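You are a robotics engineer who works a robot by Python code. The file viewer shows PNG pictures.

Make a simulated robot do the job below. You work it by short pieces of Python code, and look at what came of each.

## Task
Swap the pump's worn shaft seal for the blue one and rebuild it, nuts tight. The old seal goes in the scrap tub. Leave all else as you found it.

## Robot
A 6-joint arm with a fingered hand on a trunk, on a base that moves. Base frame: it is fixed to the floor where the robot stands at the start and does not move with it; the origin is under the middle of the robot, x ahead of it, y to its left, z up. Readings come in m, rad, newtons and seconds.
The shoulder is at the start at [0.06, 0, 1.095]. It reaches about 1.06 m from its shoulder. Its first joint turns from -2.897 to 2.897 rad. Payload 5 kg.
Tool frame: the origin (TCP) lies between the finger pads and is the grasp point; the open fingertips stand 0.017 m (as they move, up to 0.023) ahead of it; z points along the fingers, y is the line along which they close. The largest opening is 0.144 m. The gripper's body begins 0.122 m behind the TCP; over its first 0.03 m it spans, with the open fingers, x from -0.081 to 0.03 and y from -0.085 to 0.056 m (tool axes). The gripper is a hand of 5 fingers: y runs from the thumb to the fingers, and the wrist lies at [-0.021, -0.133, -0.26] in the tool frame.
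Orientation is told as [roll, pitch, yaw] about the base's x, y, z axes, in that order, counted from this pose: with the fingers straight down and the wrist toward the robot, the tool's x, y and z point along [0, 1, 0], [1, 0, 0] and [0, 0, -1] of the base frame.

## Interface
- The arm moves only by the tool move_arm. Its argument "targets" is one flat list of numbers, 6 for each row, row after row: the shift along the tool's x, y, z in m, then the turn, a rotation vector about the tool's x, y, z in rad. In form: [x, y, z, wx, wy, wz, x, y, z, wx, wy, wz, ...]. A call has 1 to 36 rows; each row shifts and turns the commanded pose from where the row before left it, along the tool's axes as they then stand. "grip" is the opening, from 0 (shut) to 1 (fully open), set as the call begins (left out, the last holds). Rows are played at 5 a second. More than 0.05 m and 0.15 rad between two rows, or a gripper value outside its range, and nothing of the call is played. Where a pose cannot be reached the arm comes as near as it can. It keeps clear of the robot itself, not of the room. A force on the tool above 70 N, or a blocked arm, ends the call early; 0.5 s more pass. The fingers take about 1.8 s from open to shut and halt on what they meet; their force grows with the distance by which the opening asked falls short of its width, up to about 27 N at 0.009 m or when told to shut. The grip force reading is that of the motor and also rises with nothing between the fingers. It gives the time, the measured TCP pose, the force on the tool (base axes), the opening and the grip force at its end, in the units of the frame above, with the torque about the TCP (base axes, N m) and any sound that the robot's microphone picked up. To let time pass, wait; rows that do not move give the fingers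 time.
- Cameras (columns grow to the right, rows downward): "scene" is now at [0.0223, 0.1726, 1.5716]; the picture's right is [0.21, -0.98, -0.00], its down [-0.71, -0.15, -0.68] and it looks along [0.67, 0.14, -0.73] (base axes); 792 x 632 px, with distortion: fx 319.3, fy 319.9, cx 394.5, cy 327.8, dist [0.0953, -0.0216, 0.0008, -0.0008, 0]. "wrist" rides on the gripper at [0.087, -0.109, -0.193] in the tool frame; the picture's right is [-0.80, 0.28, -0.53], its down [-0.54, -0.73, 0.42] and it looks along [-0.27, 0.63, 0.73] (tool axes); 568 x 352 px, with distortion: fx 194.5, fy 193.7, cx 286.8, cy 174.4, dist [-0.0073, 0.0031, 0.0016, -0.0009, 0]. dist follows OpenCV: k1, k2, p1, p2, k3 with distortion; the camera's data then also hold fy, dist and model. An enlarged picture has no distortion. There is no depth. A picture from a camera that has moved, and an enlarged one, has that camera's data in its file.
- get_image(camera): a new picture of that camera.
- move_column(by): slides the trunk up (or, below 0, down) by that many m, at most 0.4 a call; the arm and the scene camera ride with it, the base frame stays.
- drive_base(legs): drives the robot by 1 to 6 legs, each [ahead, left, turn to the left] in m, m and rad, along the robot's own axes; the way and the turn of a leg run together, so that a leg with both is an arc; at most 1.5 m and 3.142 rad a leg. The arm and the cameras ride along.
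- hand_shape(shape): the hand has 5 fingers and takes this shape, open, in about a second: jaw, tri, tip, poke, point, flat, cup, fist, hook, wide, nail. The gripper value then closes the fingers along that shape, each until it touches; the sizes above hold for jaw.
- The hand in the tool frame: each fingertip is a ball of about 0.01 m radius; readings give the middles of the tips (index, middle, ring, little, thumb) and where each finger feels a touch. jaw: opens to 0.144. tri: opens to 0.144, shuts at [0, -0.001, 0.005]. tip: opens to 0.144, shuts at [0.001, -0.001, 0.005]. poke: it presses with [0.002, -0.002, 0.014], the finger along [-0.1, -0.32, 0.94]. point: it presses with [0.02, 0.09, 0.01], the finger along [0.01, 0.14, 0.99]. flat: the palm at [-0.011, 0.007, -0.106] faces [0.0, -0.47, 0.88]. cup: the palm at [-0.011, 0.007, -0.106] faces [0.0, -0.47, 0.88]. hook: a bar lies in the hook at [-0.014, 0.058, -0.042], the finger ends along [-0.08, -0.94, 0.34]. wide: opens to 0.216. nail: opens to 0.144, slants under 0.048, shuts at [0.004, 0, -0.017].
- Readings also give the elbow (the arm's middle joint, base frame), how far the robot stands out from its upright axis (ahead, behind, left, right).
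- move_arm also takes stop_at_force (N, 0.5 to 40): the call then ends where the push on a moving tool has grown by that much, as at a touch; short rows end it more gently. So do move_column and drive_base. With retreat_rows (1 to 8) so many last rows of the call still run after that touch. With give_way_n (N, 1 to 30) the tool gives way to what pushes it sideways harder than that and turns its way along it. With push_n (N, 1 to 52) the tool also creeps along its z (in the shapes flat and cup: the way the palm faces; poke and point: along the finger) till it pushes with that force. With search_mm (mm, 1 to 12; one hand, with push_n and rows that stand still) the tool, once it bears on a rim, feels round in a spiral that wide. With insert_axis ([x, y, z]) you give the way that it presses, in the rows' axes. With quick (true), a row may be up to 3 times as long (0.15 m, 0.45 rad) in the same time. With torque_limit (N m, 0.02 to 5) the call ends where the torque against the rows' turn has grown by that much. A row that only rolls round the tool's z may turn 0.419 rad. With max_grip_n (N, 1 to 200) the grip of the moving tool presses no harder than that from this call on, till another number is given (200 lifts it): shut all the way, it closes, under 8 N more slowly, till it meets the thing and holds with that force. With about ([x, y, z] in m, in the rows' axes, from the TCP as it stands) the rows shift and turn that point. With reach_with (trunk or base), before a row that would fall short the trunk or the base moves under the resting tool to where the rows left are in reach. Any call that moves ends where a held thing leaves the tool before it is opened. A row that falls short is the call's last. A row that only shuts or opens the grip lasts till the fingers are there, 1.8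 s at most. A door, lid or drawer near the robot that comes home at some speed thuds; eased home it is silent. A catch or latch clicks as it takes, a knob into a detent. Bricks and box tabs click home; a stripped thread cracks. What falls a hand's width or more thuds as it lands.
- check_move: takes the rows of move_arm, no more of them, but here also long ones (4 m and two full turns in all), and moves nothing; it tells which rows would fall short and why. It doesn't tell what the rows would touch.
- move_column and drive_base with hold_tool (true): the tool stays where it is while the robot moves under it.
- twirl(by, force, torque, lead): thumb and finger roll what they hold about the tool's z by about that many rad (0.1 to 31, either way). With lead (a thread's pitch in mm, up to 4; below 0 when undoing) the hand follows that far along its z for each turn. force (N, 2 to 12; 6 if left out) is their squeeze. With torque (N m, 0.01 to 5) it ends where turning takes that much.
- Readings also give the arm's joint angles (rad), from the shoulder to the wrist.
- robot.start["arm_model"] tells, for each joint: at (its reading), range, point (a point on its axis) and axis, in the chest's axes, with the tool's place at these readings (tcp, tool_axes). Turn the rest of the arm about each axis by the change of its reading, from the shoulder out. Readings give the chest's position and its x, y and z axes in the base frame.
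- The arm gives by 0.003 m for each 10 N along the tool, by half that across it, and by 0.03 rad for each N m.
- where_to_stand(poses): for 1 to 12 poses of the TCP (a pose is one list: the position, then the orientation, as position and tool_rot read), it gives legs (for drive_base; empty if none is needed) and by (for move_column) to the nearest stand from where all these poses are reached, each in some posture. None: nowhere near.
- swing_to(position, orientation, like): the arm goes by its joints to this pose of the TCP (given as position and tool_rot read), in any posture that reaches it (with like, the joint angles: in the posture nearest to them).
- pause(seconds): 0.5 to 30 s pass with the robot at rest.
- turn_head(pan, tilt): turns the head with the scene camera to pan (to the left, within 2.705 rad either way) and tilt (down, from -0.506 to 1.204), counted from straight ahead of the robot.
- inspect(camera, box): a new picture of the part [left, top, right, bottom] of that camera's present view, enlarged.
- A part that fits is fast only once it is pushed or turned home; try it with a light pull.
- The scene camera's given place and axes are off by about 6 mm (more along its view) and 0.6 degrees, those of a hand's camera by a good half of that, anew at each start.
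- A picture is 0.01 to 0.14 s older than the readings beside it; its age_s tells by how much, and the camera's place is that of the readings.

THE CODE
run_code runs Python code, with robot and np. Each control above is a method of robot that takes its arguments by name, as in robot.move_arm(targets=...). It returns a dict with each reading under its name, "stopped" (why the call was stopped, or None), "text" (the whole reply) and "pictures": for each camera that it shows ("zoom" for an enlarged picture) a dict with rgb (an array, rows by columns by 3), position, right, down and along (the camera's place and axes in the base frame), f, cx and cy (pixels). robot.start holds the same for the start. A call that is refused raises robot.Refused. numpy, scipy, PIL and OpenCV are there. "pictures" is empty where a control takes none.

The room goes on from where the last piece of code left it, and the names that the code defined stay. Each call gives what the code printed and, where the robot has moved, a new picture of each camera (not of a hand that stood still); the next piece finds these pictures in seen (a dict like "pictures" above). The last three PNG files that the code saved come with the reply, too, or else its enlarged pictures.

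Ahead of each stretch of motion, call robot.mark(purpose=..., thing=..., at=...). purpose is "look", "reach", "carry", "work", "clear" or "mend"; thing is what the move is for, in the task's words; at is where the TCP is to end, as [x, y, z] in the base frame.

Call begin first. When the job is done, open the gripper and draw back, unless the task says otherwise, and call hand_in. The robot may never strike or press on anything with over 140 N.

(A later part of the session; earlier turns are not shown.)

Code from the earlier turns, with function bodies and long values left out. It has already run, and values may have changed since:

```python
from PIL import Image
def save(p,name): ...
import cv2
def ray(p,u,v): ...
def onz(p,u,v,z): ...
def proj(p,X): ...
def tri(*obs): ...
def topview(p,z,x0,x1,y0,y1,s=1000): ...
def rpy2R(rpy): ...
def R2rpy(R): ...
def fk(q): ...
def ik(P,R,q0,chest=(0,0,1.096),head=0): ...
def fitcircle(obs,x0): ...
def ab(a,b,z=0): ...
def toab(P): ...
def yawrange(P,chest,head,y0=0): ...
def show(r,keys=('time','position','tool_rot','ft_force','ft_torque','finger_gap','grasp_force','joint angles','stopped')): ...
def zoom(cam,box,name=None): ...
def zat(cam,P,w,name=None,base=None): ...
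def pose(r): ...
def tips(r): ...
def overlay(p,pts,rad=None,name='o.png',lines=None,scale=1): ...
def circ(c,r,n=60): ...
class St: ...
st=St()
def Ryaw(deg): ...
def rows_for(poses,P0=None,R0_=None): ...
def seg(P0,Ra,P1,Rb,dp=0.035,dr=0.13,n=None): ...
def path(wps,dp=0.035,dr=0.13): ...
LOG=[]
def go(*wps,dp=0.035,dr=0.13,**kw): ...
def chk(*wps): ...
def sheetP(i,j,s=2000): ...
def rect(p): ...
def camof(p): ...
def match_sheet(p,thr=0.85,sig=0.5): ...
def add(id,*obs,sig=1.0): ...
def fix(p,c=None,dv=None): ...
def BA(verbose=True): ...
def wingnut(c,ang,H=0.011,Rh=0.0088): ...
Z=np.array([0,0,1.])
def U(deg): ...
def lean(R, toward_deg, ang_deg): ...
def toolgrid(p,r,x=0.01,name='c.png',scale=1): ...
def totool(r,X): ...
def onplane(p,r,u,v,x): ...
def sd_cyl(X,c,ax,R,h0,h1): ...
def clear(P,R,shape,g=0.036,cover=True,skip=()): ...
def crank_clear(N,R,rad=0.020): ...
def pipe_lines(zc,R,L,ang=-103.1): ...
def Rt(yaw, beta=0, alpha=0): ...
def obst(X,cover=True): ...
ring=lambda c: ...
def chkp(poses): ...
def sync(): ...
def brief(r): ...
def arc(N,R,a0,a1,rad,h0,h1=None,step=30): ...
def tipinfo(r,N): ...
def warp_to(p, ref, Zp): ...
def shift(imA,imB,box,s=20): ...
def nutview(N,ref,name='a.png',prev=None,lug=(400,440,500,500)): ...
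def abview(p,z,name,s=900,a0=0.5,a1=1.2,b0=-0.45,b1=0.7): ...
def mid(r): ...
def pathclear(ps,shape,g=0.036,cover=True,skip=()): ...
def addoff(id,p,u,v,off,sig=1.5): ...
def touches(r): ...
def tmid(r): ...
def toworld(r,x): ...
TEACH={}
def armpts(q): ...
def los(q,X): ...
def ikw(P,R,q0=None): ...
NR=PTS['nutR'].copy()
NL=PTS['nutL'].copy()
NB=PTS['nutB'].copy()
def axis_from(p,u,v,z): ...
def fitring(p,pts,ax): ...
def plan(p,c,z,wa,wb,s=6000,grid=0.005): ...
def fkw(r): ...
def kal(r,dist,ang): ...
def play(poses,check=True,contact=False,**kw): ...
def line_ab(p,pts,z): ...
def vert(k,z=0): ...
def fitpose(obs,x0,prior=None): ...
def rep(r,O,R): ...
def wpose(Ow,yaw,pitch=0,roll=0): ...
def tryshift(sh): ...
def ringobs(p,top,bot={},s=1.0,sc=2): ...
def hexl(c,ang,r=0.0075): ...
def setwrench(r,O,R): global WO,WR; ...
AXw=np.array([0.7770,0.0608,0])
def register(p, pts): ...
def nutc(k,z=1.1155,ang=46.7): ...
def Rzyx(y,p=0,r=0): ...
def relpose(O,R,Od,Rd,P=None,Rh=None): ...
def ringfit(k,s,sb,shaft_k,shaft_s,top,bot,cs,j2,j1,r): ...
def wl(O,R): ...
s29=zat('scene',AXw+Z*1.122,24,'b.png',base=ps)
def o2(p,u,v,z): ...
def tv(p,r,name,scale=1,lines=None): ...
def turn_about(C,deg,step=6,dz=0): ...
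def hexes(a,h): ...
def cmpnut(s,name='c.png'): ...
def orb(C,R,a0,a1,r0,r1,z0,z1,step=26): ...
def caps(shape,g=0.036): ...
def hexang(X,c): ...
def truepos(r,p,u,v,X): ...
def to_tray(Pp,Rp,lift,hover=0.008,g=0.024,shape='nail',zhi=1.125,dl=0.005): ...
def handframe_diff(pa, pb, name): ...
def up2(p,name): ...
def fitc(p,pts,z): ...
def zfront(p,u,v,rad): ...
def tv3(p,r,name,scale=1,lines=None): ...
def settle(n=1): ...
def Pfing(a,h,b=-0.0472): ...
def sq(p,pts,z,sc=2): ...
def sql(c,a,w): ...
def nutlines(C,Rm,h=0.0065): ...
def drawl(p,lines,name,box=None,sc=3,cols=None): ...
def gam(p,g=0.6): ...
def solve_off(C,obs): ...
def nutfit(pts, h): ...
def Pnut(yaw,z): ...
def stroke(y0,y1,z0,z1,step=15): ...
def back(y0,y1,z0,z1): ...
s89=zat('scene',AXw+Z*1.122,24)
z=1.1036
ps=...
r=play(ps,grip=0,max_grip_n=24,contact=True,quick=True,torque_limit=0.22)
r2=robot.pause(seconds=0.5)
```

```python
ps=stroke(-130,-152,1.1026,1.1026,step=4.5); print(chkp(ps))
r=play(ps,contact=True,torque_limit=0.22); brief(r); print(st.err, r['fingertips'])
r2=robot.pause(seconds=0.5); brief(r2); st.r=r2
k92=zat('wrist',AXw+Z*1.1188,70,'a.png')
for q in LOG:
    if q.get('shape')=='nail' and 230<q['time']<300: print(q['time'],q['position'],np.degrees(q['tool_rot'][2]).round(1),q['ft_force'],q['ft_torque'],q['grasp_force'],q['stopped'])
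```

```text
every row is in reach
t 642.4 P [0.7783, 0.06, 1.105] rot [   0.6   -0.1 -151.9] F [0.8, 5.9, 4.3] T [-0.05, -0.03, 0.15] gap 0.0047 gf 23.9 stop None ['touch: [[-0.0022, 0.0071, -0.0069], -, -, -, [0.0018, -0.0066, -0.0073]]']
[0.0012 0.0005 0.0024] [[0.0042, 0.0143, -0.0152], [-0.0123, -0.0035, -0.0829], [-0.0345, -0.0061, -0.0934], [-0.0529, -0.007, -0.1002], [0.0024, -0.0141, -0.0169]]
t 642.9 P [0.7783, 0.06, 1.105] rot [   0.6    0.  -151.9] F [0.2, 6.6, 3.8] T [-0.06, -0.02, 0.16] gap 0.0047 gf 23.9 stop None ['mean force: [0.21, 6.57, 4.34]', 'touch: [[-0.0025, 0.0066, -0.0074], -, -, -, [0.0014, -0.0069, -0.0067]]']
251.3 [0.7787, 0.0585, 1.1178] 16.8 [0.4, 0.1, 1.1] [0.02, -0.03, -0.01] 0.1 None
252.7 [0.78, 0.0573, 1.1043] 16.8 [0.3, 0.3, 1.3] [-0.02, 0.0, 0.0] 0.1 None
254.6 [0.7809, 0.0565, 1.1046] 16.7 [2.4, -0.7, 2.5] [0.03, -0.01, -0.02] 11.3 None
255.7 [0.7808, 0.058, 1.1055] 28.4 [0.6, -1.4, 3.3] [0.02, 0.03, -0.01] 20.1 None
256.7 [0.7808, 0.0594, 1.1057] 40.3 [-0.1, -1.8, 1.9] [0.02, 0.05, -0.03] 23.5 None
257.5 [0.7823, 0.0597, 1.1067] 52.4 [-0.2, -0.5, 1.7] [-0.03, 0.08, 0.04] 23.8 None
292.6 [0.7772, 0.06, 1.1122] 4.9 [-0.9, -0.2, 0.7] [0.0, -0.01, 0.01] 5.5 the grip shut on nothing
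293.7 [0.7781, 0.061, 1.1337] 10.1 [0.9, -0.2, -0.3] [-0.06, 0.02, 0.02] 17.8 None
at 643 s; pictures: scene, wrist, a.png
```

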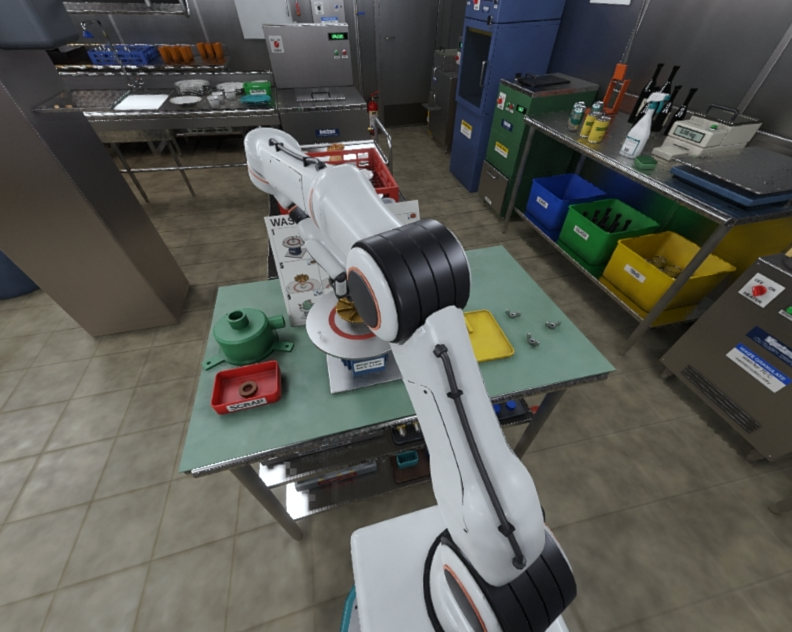

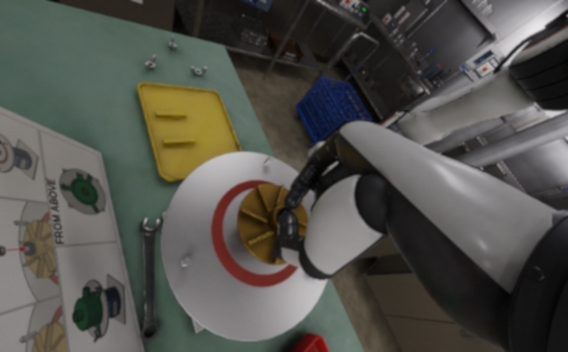

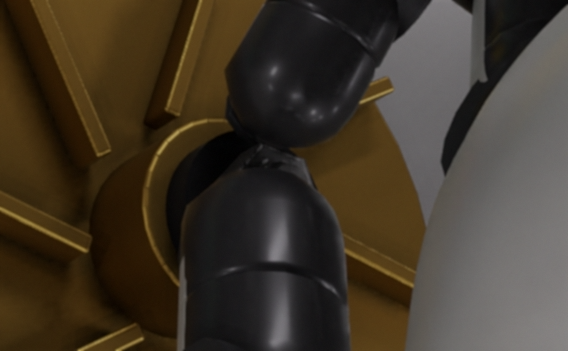

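```python
r=back(-152,35,1.1026,1.1036); brief(r); print(st.err)
s93=zat('scene',AXw+Z*1.122,24); _=cmpnut(s93)
k93=zat('wrist',AXw+Z*1.1155,60); 
drawl(gam(fix(k93)),hexes(5,0.0),'a.png',(134,46,434,306),sc=2)
```

```text
t 648.1 P [0.7788, 0.0598, 1.1048] rot [-0.3 -0.3 35.2] F [0.1, -0.5, 0.7] T [0.03, -0.04, 0.01] gap 0.0302 gf 0.2 stop None []
[ 0.0021 -0.0023  0.0012]
hub [ 0.5859 -0.9342] 0.9015787
at 648 s; pictures: scene, wrist, c.png, a.png
```

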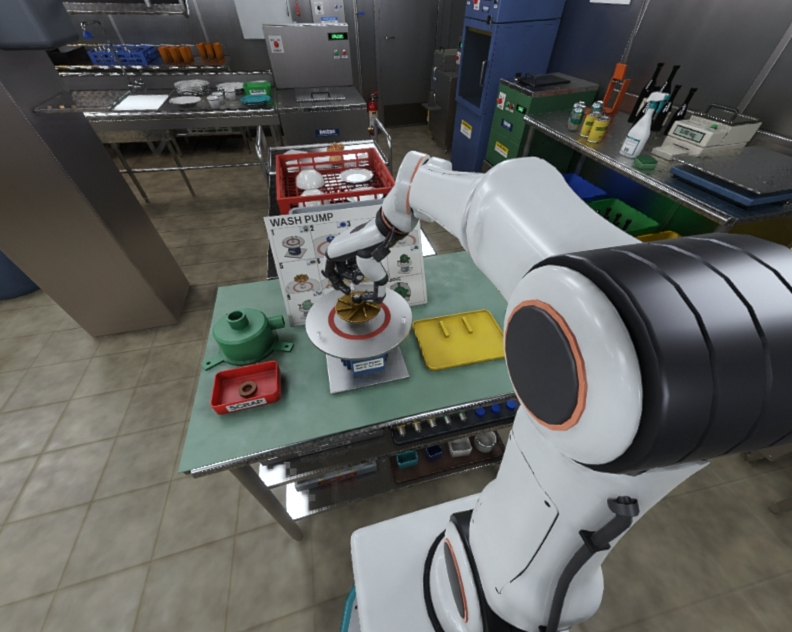

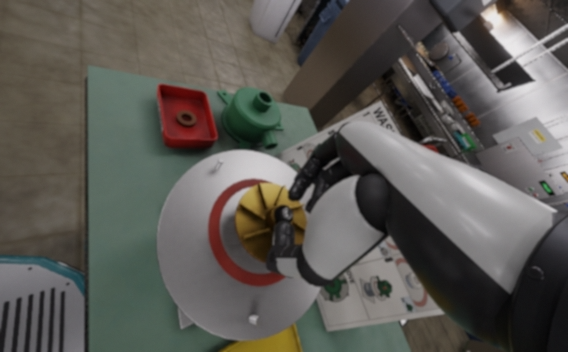

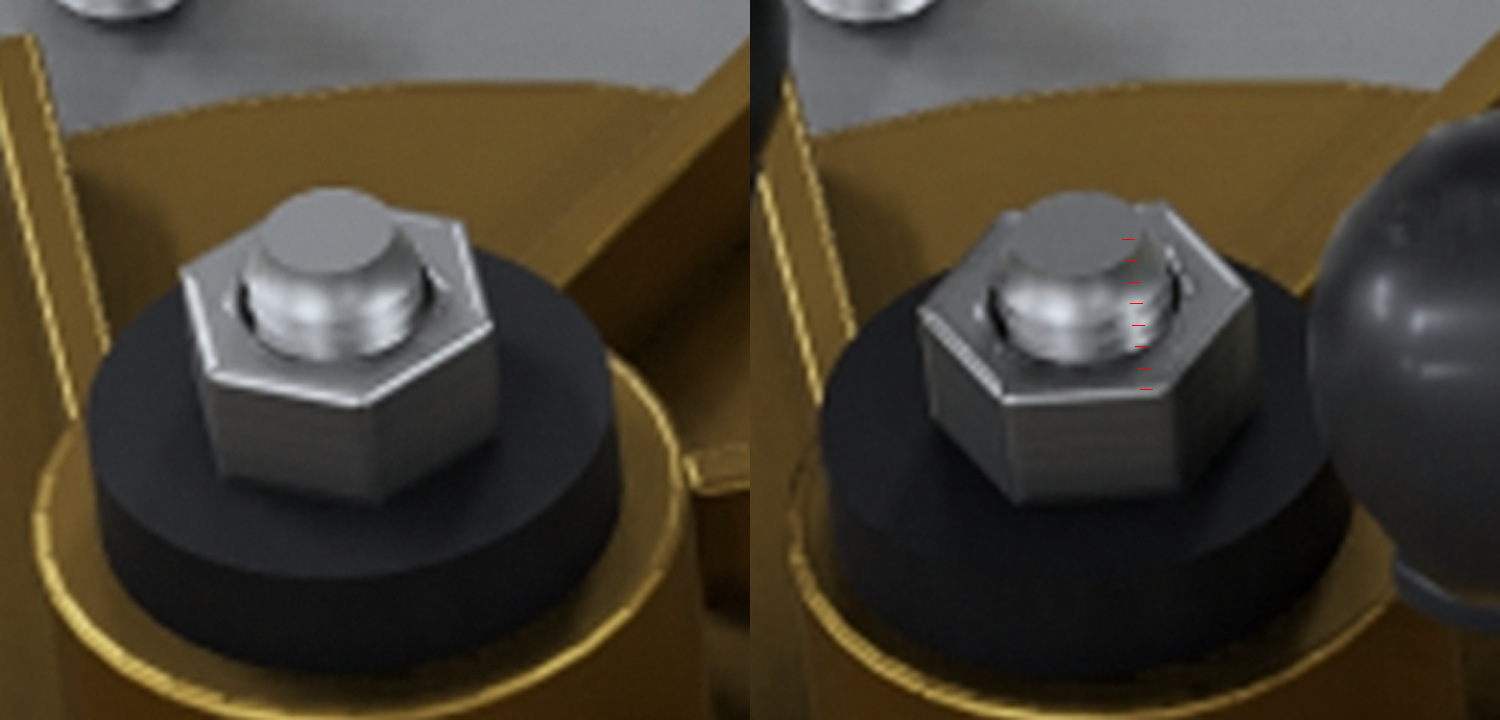

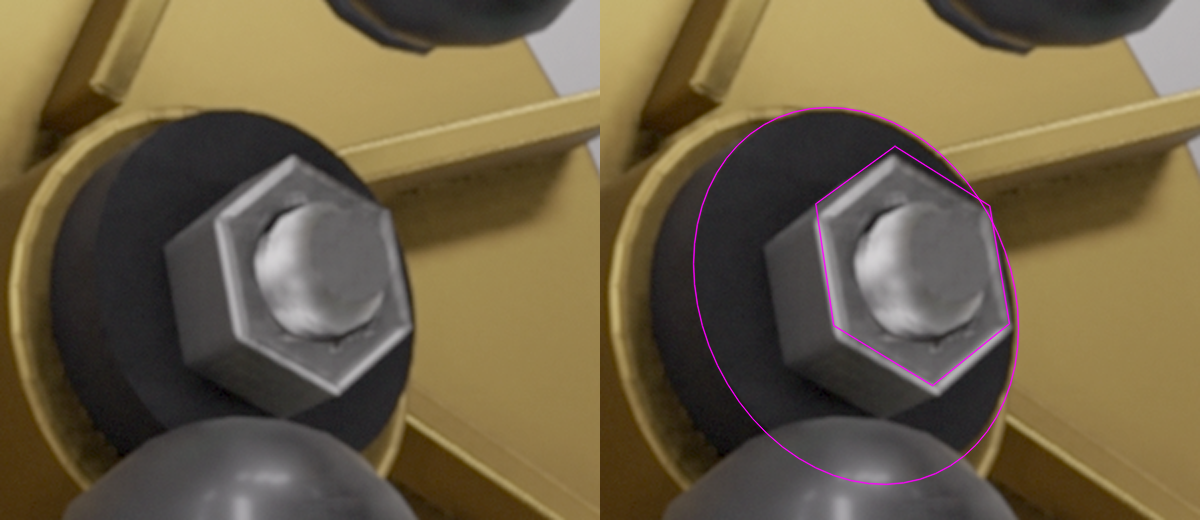

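```python
R35=Ryaw(35)
P1=Pnut(35,1.1034)+R35@np.array([0.0012,0,0])
r=play([(P1,R35)]*7,grip=0,max_grip_n=27,contact=True); brief(r); print(st.err,totool(r,AXw+Z*1.112))
ps=[(Pnut(y,1.1032)+Ryaw(y)@np.array([0.0004,0,0]),Ryaw(y)) for y in np.arange(31,4,-4.)]
r=play(ps,contact=True,torque_limit=0.25); brief(r); print(st.err,totool(r,AXw+Z*1.112))
s94=zat('scene',AXw+Z*1.122,24); _=cmpnut(s94)
```

```text
t 650.0 P [0.7804, 0.0599, 1.1067] rot [-0.1 -0.2 35. ] F [4.7, -0.7, 1.8] T [0.0, 0.02, -0.06] gap 0.0041 gf 27.3 stop None ['mean force: [0.92, 0.57, 0.62]', 'touch: [[-0.0006, 0.0047, -0.0067], -, -, -, [-0.0016, -0.008, -0.0069]]']
[ 0.0044 -0.0032  0.0033] [ 0.0027 -0.0023 -0.0053]
t 652.1 P [0.7796, 0.0616, 1.1065] rot [ 0.1 -0.2  7.5] F [1.4, 3.4, 2.0] T [0.02, 0.0, 0.2] gap 0.0026 gf 26.2 stop None ['touch: [[-0.0009, 0.0052, -0.0064], -, -, -, [0.0013, -0.009, -0.0071]]']
[ 0.0023 -0.0008  0.0033] [-0.0004 -0.0027 -0.0055]
hub [ 1.104  -1.1572] 0.90696925
at 652 s; pictures: scene, wrist, c.png
```

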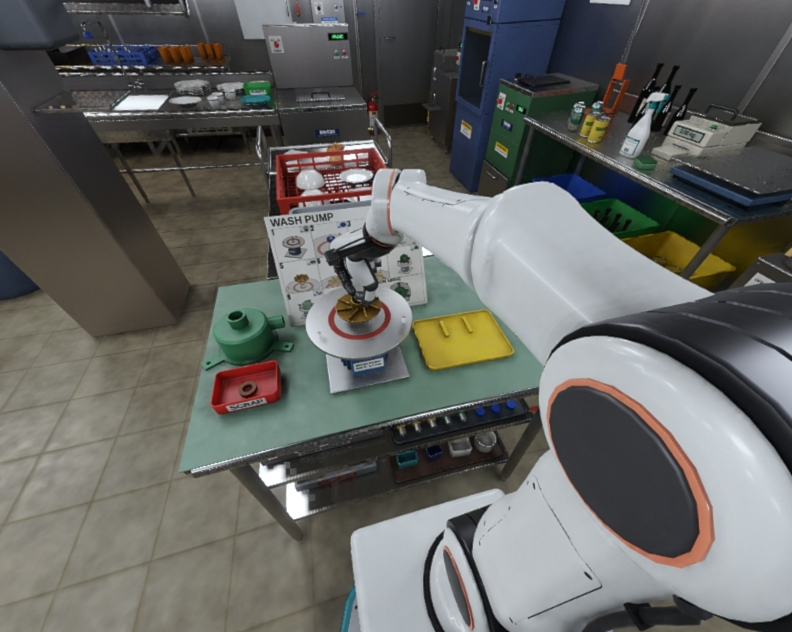

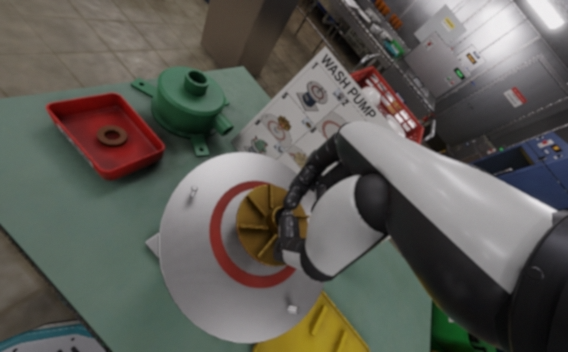

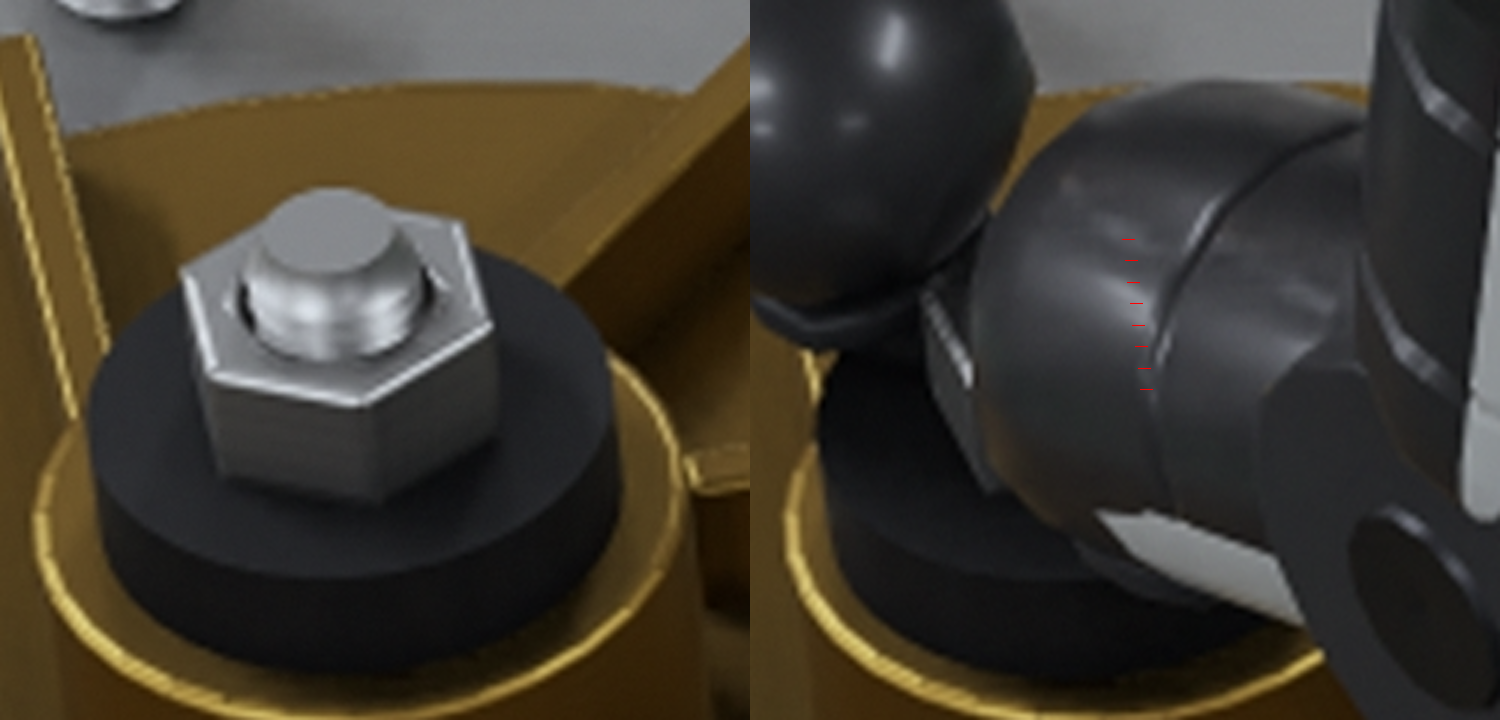

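```python
ps=[(Pnut(y,1.103)+Ryaw(y)@np.array([0.0004,0,0]),Ryaw(y)) for y in np.arange(4,-9,-3.)]
r=play(ps,contact=True,torque_limit=0.15); brief(r); print(st.err,totool(r,AXw+Z*1.112))
s95=zat('scene',AXw+Z*1.122,24); _=cmpnut(s95)
```

```text
t 653.5 P [0.7791, 0.0616, 1.1066] rot [ 0.  -0.1 -7.7] F [2.3, 5.3, 3.9] T [-0.06, 0.01, 0.27] gap 0.0028 gf 27.5 stop None ['touch: [[-0.0014, 0.0042, -0.006], -, -, -, [-0.0008, -0.0083, -0.0059]]']
[ 0.0014 -0.0007  0.0036] [-0.0011 -0.002  -0.0054]
hub [-0.2278 -0.7466] 0.5003851
at 653 s; pictures: scene, wrist, c.png
```

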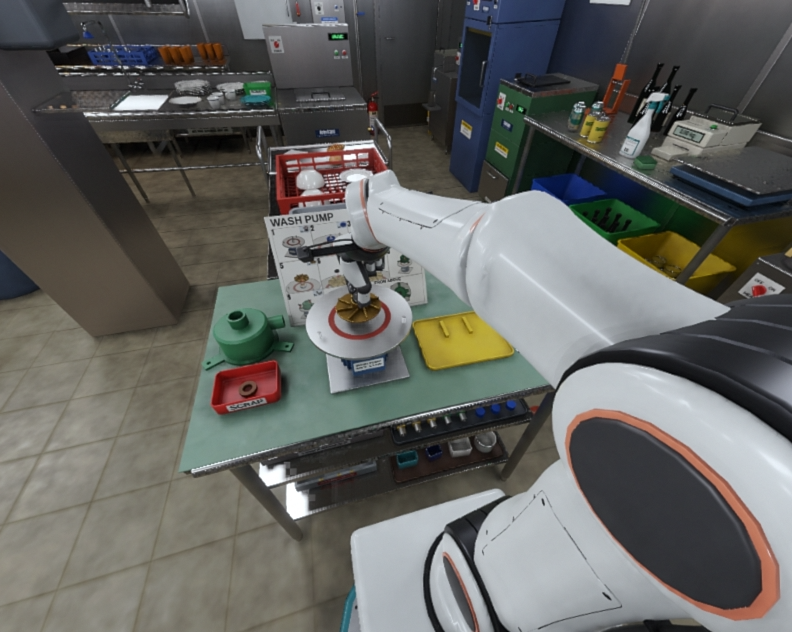

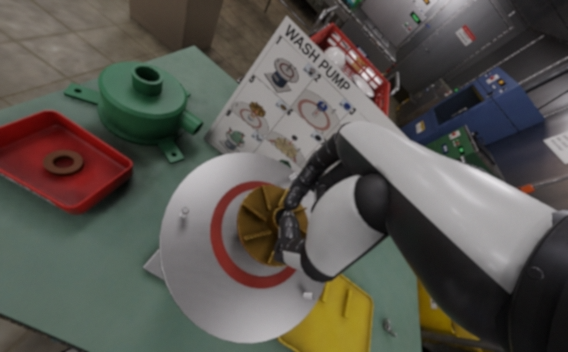

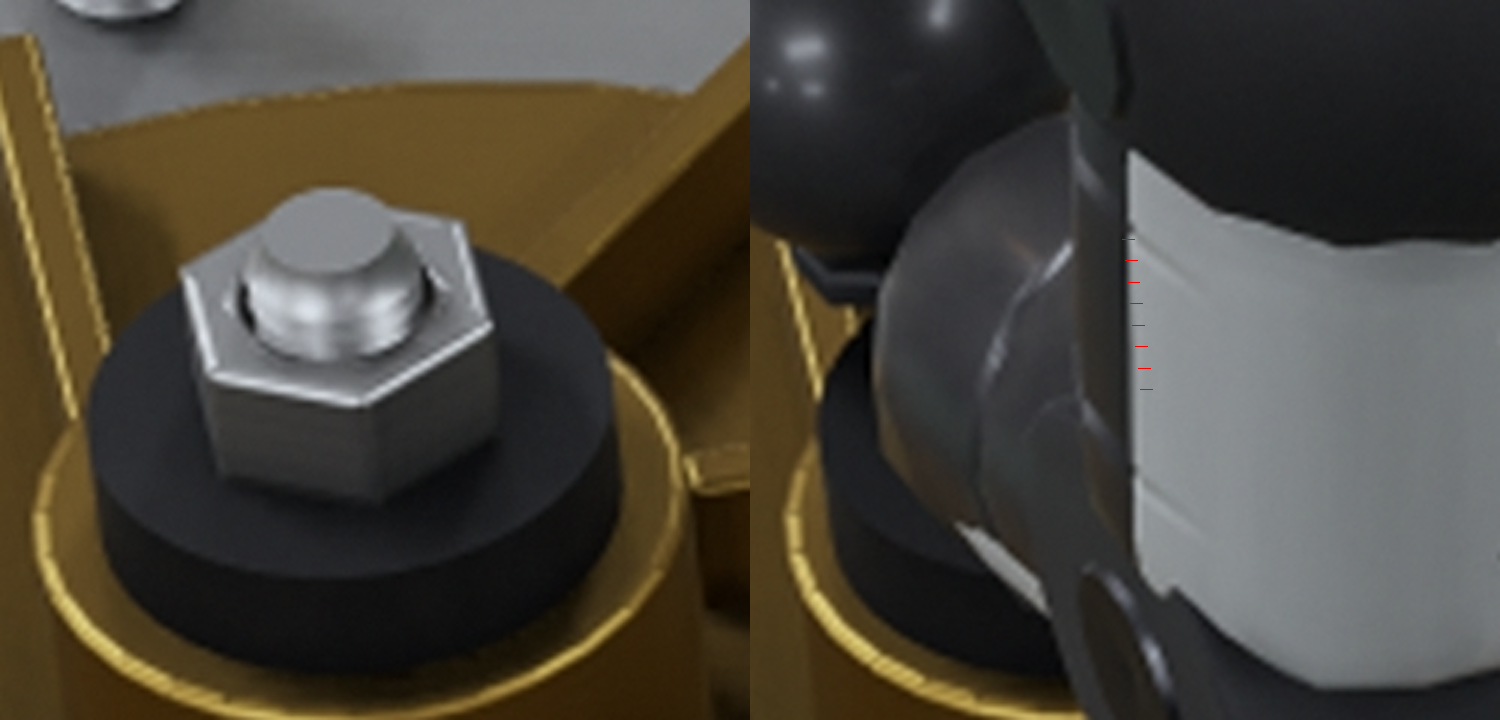

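```python
for k,v in TEACH.items():
    try:
        print(k, type(v), (v['position'],np.degrees(v['tool_rot']).round(1)) if isinstance(v,dict) else [np.round(x,4).tolist() if isinstance(x,np.ndarray) else (x['position'] if isinstance(x,dict) and 'position' in x else type(x)) for x in v])
    except Exception as e: print(k,e)
for i,q in enumerate(LOG):
    if q.get('shape')=='tri' and q['time']<200: print(i,q['time'],q['position'],np.degrees(q['tool_rot']).round(1),q['ft_force'],q['finger_gap'],q['grasp_force'],q['stopped'] and q['stopped'][:30],[l for l in q['text'].split('\n') if l.startswith('touch')])
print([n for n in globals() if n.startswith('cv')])
```

```text
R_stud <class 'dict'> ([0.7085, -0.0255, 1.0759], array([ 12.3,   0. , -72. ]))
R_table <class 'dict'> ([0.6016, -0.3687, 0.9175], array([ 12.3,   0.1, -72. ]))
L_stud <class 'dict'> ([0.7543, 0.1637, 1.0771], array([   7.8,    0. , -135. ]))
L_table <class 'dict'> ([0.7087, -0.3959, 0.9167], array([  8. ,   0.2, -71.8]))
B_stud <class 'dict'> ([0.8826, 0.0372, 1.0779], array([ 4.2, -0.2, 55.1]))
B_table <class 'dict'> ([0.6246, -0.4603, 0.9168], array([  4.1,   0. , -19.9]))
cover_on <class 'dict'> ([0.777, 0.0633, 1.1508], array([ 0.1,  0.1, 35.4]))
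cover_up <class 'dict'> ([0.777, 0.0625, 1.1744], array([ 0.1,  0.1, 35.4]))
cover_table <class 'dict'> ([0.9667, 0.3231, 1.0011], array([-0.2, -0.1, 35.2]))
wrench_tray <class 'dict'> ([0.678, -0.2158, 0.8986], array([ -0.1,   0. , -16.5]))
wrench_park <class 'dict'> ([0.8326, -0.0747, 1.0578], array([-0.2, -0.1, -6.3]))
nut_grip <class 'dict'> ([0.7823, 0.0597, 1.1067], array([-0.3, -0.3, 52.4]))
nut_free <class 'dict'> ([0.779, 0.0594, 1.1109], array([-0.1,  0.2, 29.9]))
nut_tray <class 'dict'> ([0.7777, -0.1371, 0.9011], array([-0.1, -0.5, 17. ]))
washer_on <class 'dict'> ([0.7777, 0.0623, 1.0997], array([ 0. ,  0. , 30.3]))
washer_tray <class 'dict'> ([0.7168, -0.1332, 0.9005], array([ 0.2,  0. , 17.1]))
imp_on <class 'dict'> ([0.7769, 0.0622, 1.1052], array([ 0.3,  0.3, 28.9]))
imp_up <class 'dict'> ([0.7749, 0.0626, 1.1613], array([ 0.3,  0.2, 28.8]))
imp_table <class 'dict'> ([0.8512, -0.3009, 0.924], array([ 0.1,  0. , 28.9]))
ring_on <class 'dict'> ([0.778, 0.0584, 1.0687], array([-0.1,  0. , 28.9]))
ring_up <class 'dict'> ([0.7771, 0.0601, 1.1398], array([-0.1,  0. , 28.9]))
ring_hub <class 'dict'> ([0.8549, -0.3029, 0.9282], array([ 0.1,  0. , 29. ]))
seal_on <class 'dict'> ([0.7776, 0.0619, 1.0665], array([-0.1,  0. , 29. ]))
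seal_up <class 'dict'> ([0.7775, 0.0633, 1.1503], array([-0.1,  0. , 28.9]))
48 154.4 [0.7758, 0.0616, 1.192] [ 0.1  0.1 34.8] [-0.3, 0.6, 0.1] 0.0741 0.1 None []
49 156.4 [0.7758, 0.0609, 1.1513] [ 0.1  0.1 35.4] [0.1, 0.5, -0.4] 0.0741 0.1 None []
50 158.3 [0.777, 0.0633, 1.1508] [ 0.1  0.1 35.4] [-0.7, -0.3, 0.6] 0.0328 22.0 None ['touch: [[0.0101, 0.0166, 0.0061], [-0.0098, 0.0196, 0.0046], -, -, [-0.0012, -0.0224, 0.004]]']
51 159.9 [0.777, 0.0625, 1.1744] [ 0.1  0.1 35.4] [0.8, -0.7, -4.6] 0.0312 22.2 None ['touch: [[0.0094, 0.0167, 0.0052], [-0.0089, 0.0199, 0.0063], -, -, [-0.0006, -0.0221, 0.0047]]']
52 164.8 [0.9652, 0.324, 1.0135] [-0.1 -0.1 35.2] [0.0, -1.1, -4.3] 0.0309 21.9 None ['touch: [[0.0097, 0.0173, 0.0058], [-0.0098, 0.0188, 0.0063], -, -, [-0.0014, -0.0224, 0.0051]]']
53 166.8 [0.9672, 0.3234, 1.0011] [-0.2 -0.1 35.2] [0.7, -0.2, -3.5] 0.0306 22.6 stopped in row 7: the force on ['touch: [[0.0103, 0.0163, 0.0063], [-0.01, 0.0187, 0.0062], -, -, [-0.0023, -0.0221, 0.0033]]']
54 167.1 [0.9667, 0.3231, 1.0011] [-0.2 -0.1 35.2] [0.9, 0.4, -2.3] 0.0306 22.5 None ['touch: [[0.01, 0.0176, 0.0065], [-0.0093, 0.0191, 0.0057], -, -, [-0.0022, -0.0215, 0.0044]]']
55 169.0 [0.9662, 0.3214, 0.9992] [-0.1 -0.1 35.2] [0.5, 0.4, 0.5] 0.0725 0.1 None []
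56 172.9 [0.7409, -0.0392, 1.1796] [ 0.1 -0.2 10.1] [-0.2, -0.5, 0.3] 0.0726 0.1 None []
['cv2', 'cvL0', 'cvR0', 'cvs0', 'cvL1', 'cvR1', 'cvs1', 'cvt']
at 653 s; pictures: none, as the robot has not moved
```

```python
Rcv=Ryaw(35)
Pct=np.array([0.9667,0.3228,1.0005])
robot.mark(purpose='clear',thing='impeller nut',at=[0.79,0.085,1.165])
Pa=st.P.copy(); Ra=st.R.copy()
ps=[(Pa,Ra)]*3+path([(Pa+Z*0.02,Ra,0.01),(np.array([0.79,0.085,1.165]),Ryaw(22),0.03)])
r=play(ps,grip=0.035/0.144,max_grip_n=22,contact=True); brief(r)
robot.mark(purpose='reach',thing='pump cover',at=[float(x) for x in Pct])
r=robot.hand_shape(shape='tri'); st.r=r
s96=zat('scene',AXw+Z*1.122,24); _=cmpnut(s96)
ps=path([(np.array([0.90,0.25,1.14]),Rcv,0.04),(Pct+np.array([-0.008,-0.008,0.075]),Rcv,0.03),(Pct+Z*0.05,Rcv,0.015),(Pct+Z*0.038,Rcv,0.006)])
r=play(ps,grip=0.52,contact=True); brief(r); print(st.err)
Cc=Pct+Z*0.008
k96=zat('wrist',Cc,140)
drawl(fix(k96),[circ(np.r_[Pct[:2],1.0087]+Rcv@np.array([0,-0.001,0]),0.022)],'a.png',None,sc=1)
s97=zat('scene',Cc,110)
drawl(fix(s97),[circ(np.r_[Pct[:2],1.0087]+Rcv@np.array([0,-0.001,0]),0.022)],'b.png',None,sc=1)
```

```text
t 658.3 P [0.7921, 0.0825, 1.1664] rot [ 0.1 -0.3 22.1] F [0.6, -0.1, 1.4] T [0.0, 0.02, 0.02] gap 0.0354 gf 0.0 stop None []
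hub [ 0.8514 -1.4086] 0.92847455
t 662.9 P [0.9683, 0.3211, 1.0386] rot [-0.1 -0.1 34.8] F [0.6, 0.3, -0.2] T [-0.01, -0.02, 0.0] gap 0.0749 gf 0.1 stop None []
[ 0.0016 -0.0017  0.0001]
at 663 s; pictures: scene, wrist, c.png, a.png, b.png
```

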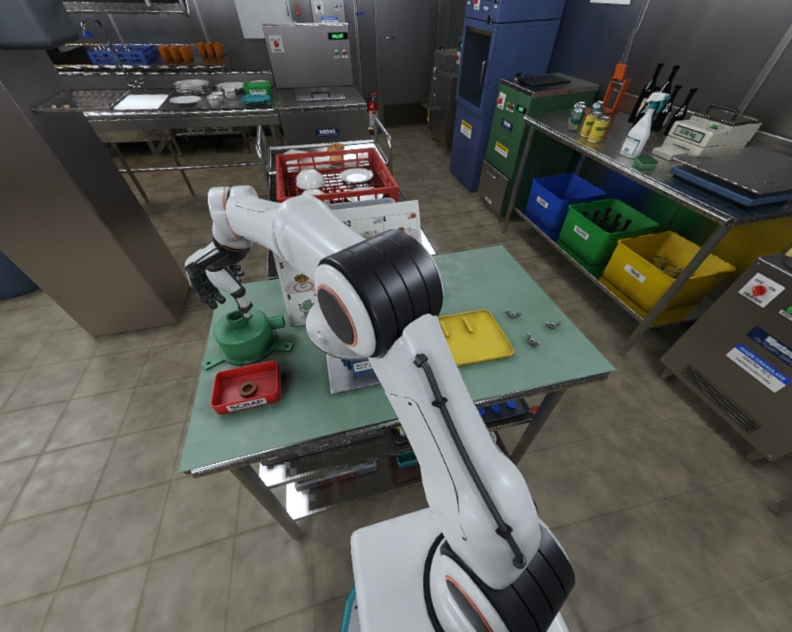

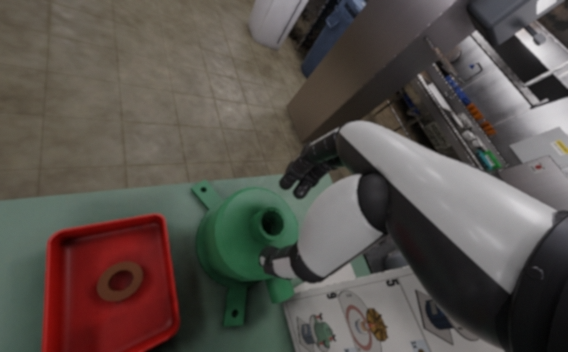

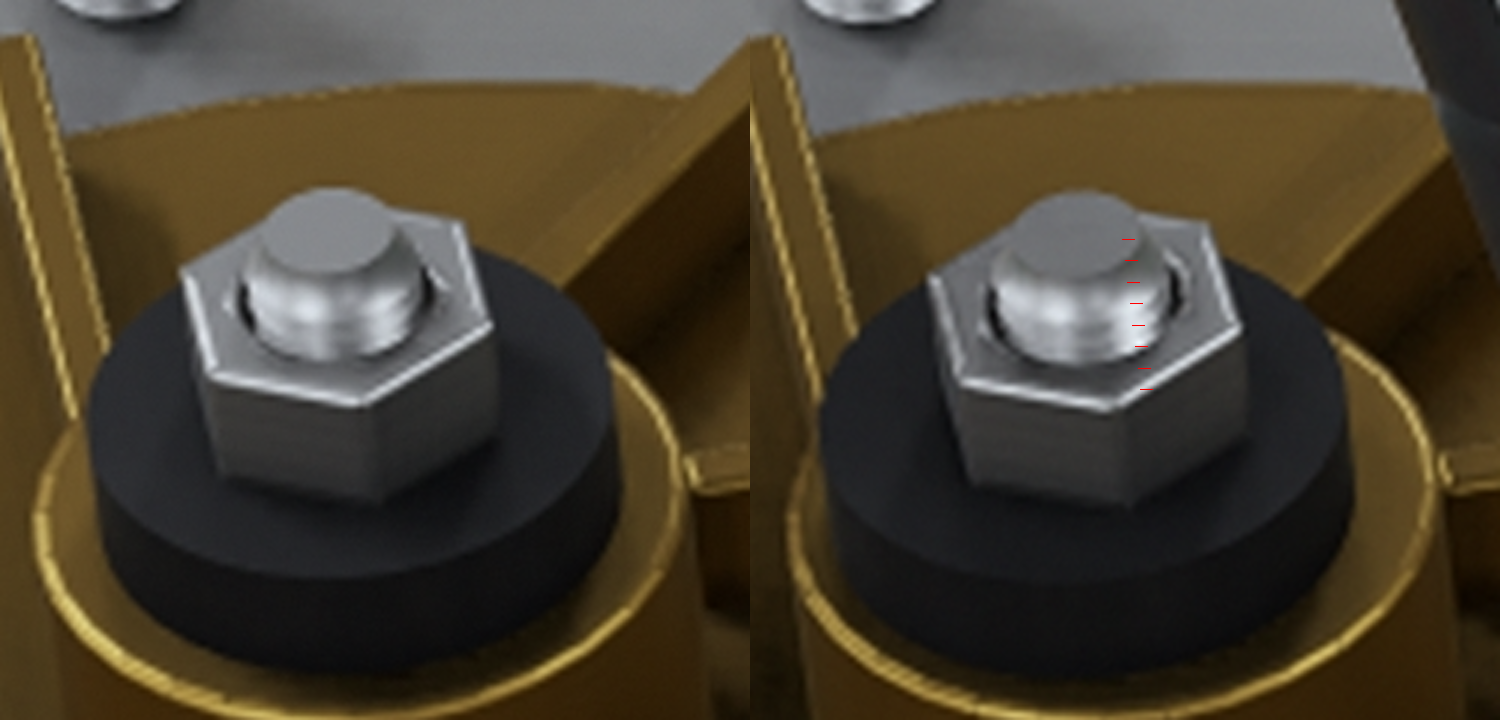

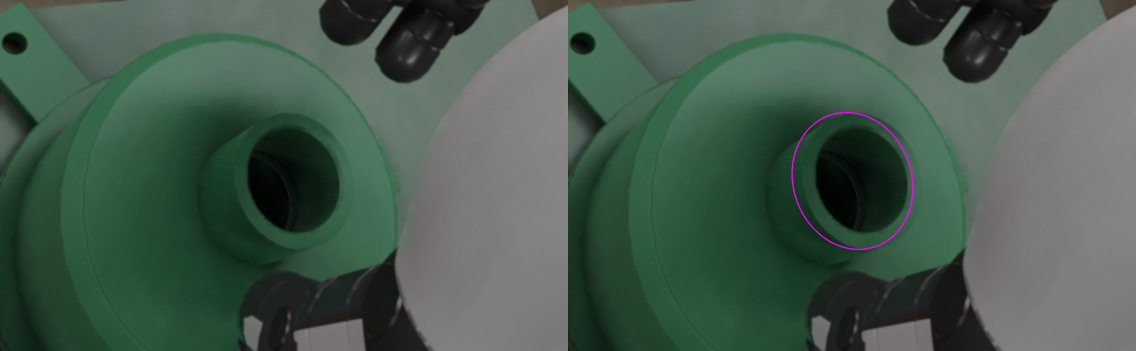

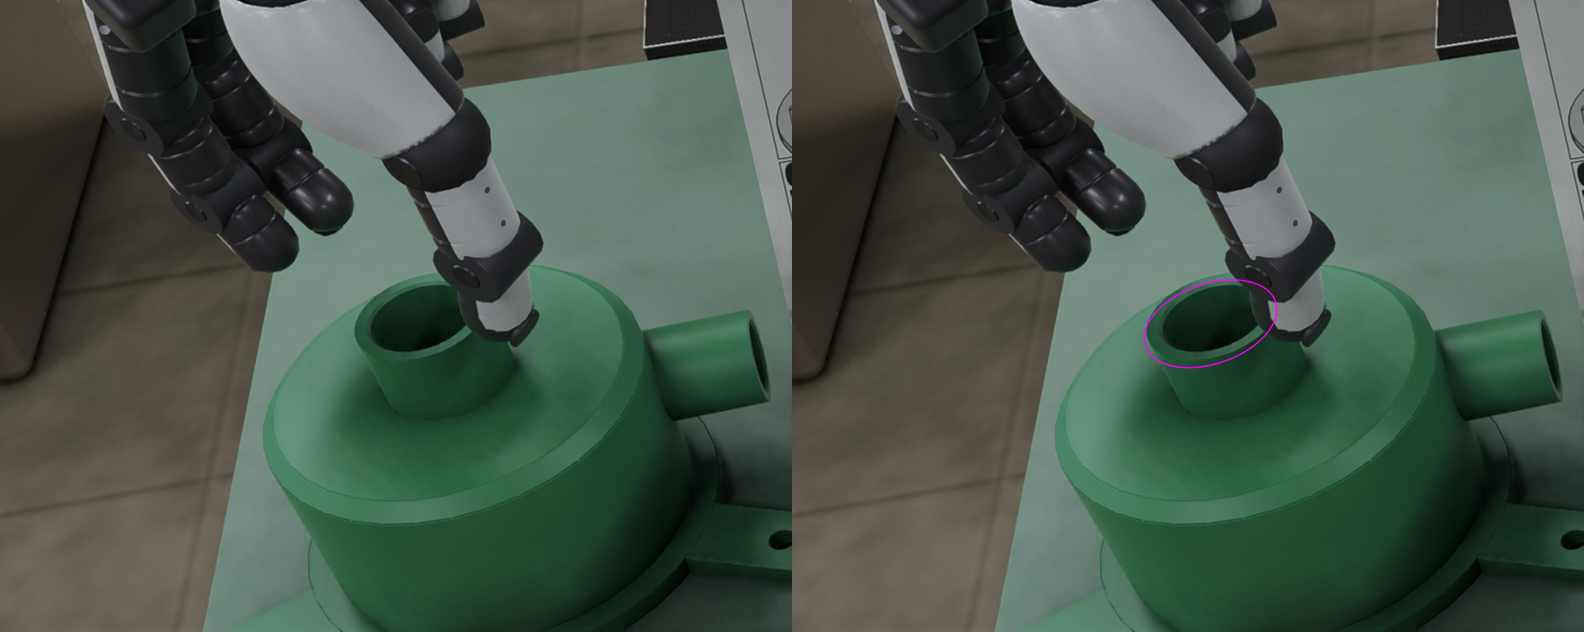

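```python
B=warp_to(fix(s96),fix(s29),1.117)
print('shaft top',shift(s29['rgb'],B,(410,305,475,350)),'nut',shift(s29['rgb'],B,(385,360,500,400)))
ps=path([(Pct+Z*0.012,Rcv,0.009),(Pct+np.array([0,0.0003,0]),Rcv,0.004)])
r=play(ps,contact=True); brief(r); print(st.err)
r=play([(st.P,st.R)]*8,grip=0,max_grip_n=22,contact=True); brief(r); print(st.err)
```

```text
shaft top (array([ 0.3459, -1.1355]), np.float32(0.9183205)) nut (array([0.0559, 0.5459]), np.float32(0.9456066))
t 664.6 P [0.9686, 0.3209, 1.0031] rot [-0.1 -0.1 34.8] F [0.8, -0.4, 0.2] T [0.0, 0.02, 0.02] gap 0.0749 gf 0.0 stop None []
[ 0.0019 -0.0022  0.0026]
t 668.0 P [0.9684, 0.3209, 1.0027] rot [-0.1  0.  34.9] F [-0.3, -0.5, -0.1] T [0.02, 0.04, 0.03] gap 0.033 gf 21.8 stop None ['mean force: [-0.22, 0.13, 0.02]', 'touch: [[0.0103, 0.0179, 0.0056], [-0.0098, 0.0167, 0.0046], -, -, [0.0014, -0.0235, 0.0041]]']
[ 0.0017 -0.0022  0.0022]
at 668 s; pictures: scene, wrist
```

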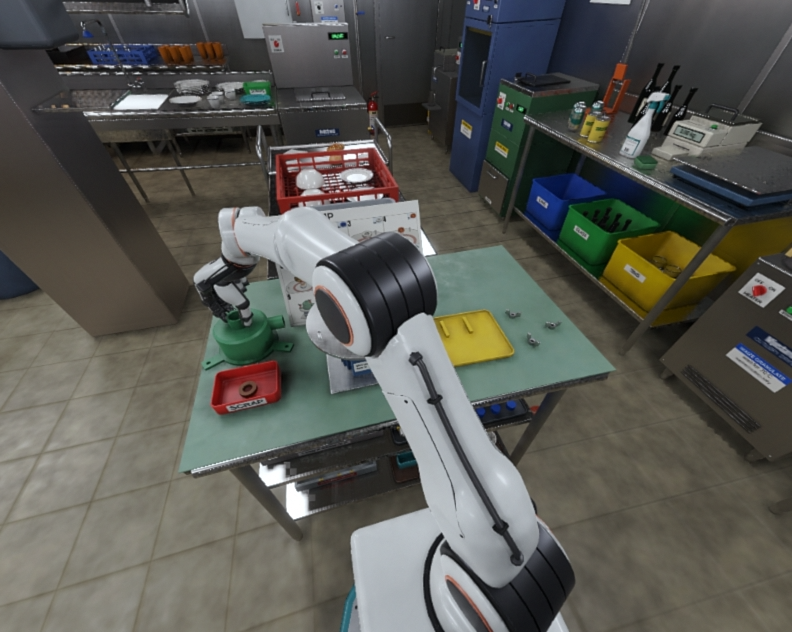

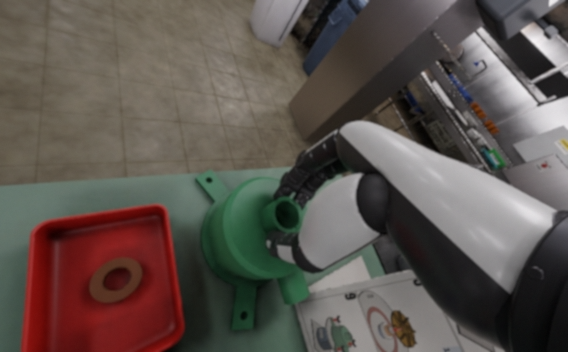

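```python
Pon=np.array([0.777,0.0625,1.151]); dzc=0.002
robot.mark(purpose='carry',thing='pump cover onto its studs',at=[0.777,0.0625,1.153])
Pa=st.P.copy()
ps=path([(Pa+Z*0.008,Rcv,0.004),(Pa+Z*0.03,Rcv,0.011),(Pa+np.array([-0.008,-0.004,0.15]),Rcv,0.03),(Pa+np.array([-0.04,-0.045,0.225]),Rcv,0.03),(np.array([0.86,0.185,1.25]),Rcv,0.035),(Pon+np.array([0.012,0.016,0.10]),Rcv,0.033),(Pon+Z*0.092,Rcv,0.011),(Pon+Z*0.072,Rcv,0.01)])
print(len(ps))
r=play(ps,contact=True); brief(r); print(st.err)
kc=zat('wrist',AXw+Z*1.1,300,'a.png')
sc_=zat('scene',AXw+Z*1.12,150,'b.png')
```

```text
28
t 674.2 P [0.7782, 0.0605, 1.225] rot [ 0.   0.  34.9] F [0.4, -0.6, -4.8] T [0.01, 0.03, 0.03] gap 0.0321 gf 22.2 stop None ['touch: [[0.0097, 0.0182, 0.0055], [-0.0098, 0.017, 0.0048], -, -, [0.0017, -0.0224, 0.0044]]']
[ 0.0012 -0.002   0.002 ]
at 674 s; pictures: scene, wrist, a.png, b.png
```

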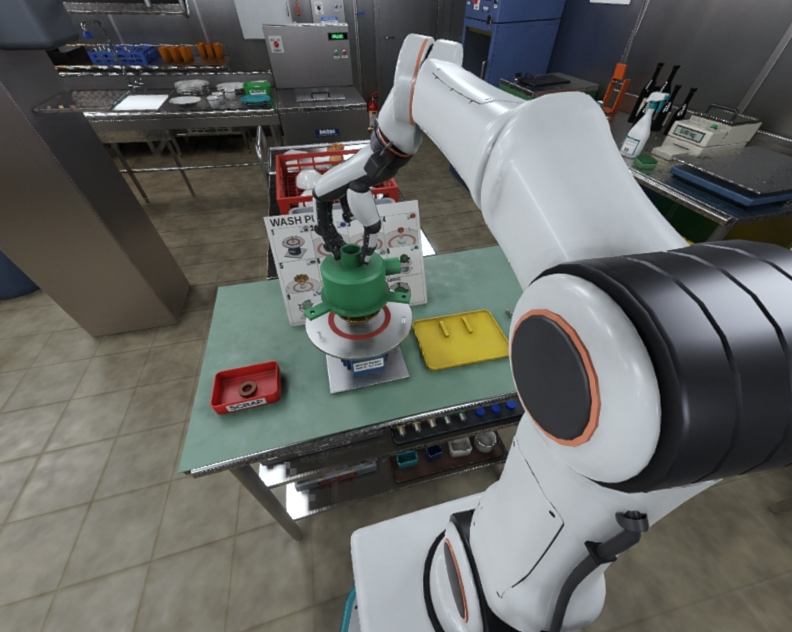

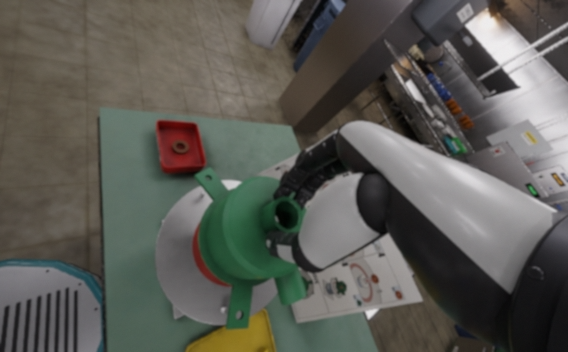

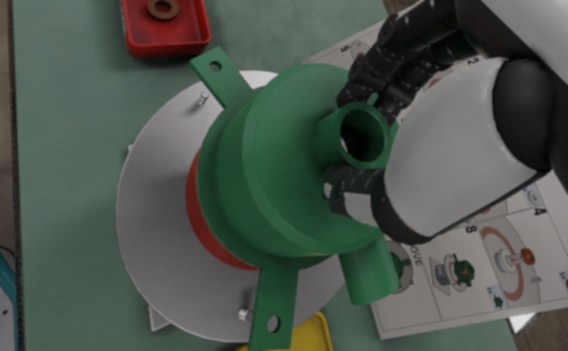

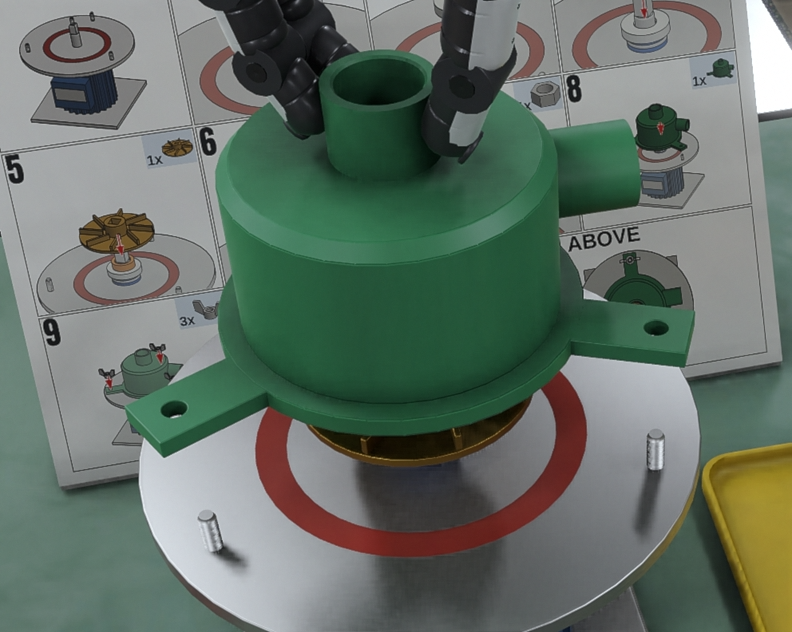

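```python
Pa=st.P.copy()
r=go((Pa-Z*0.034+np.array([-0.0005,0.001,0]),Rcv,0.012),(Pa-Z*0.046+np.array([-0.0005,0.001,0]),Rcv,0.004),contact=True); brief(r); print(st.err)
Ls=np.r_[NL[:2],1.071]; Rs_=np.r_[NR[:2],1.071]; Bs=np.r_[NB[:2],1.071]
bw=robot.get_image(camera='wrist')['pictures']['wrist']; bs=robot.get_image(camera='scene')['pictures']['scene']
wL=zat('wrist',Ls+Z*0.004,50,base=bw); wR=zat('wrist',Rs_+Z*0.004,70,base=bw); sL=zat('scene',Ls+Z*0.004,26,base=bs); sR=zat('scene',Rs_+Z*0.004,26,base=bs)
def mosaic(ps,name,w=600):
    ims=[cv2.resize(gam(p,0.8)['rgb'],(w,int(w*p['rgb'].shape[0]/p['rgb'].shape[1])),interpolation=cv2.INTER_CUBIC) for p in ps]
    Image.fromarray(np.hstack(ims)).save(name)
mosaic([wL,wR],'a.png',568); mosaic([sL,sR],'b.png',792)
```

```text
t 675.8 P [0.7771, 0.0623, 1.1784] rot [ 0.   0.  34.9] F [0.7, 0.4, -4.6] T [0.0, 0.02, -0.01] gap 0.0321 gf 22.5 stop None ['touch: [[0.0099, 0.0182, 0.0052], [-0.0107, 0.0171, 0.0056], -, -, [0.0013, -0.0216, 0.0042]]']
[ 0.0006 -0.0012  0.0014]
at 676 s; pictures: scene, wrist, a.png, b.png
```

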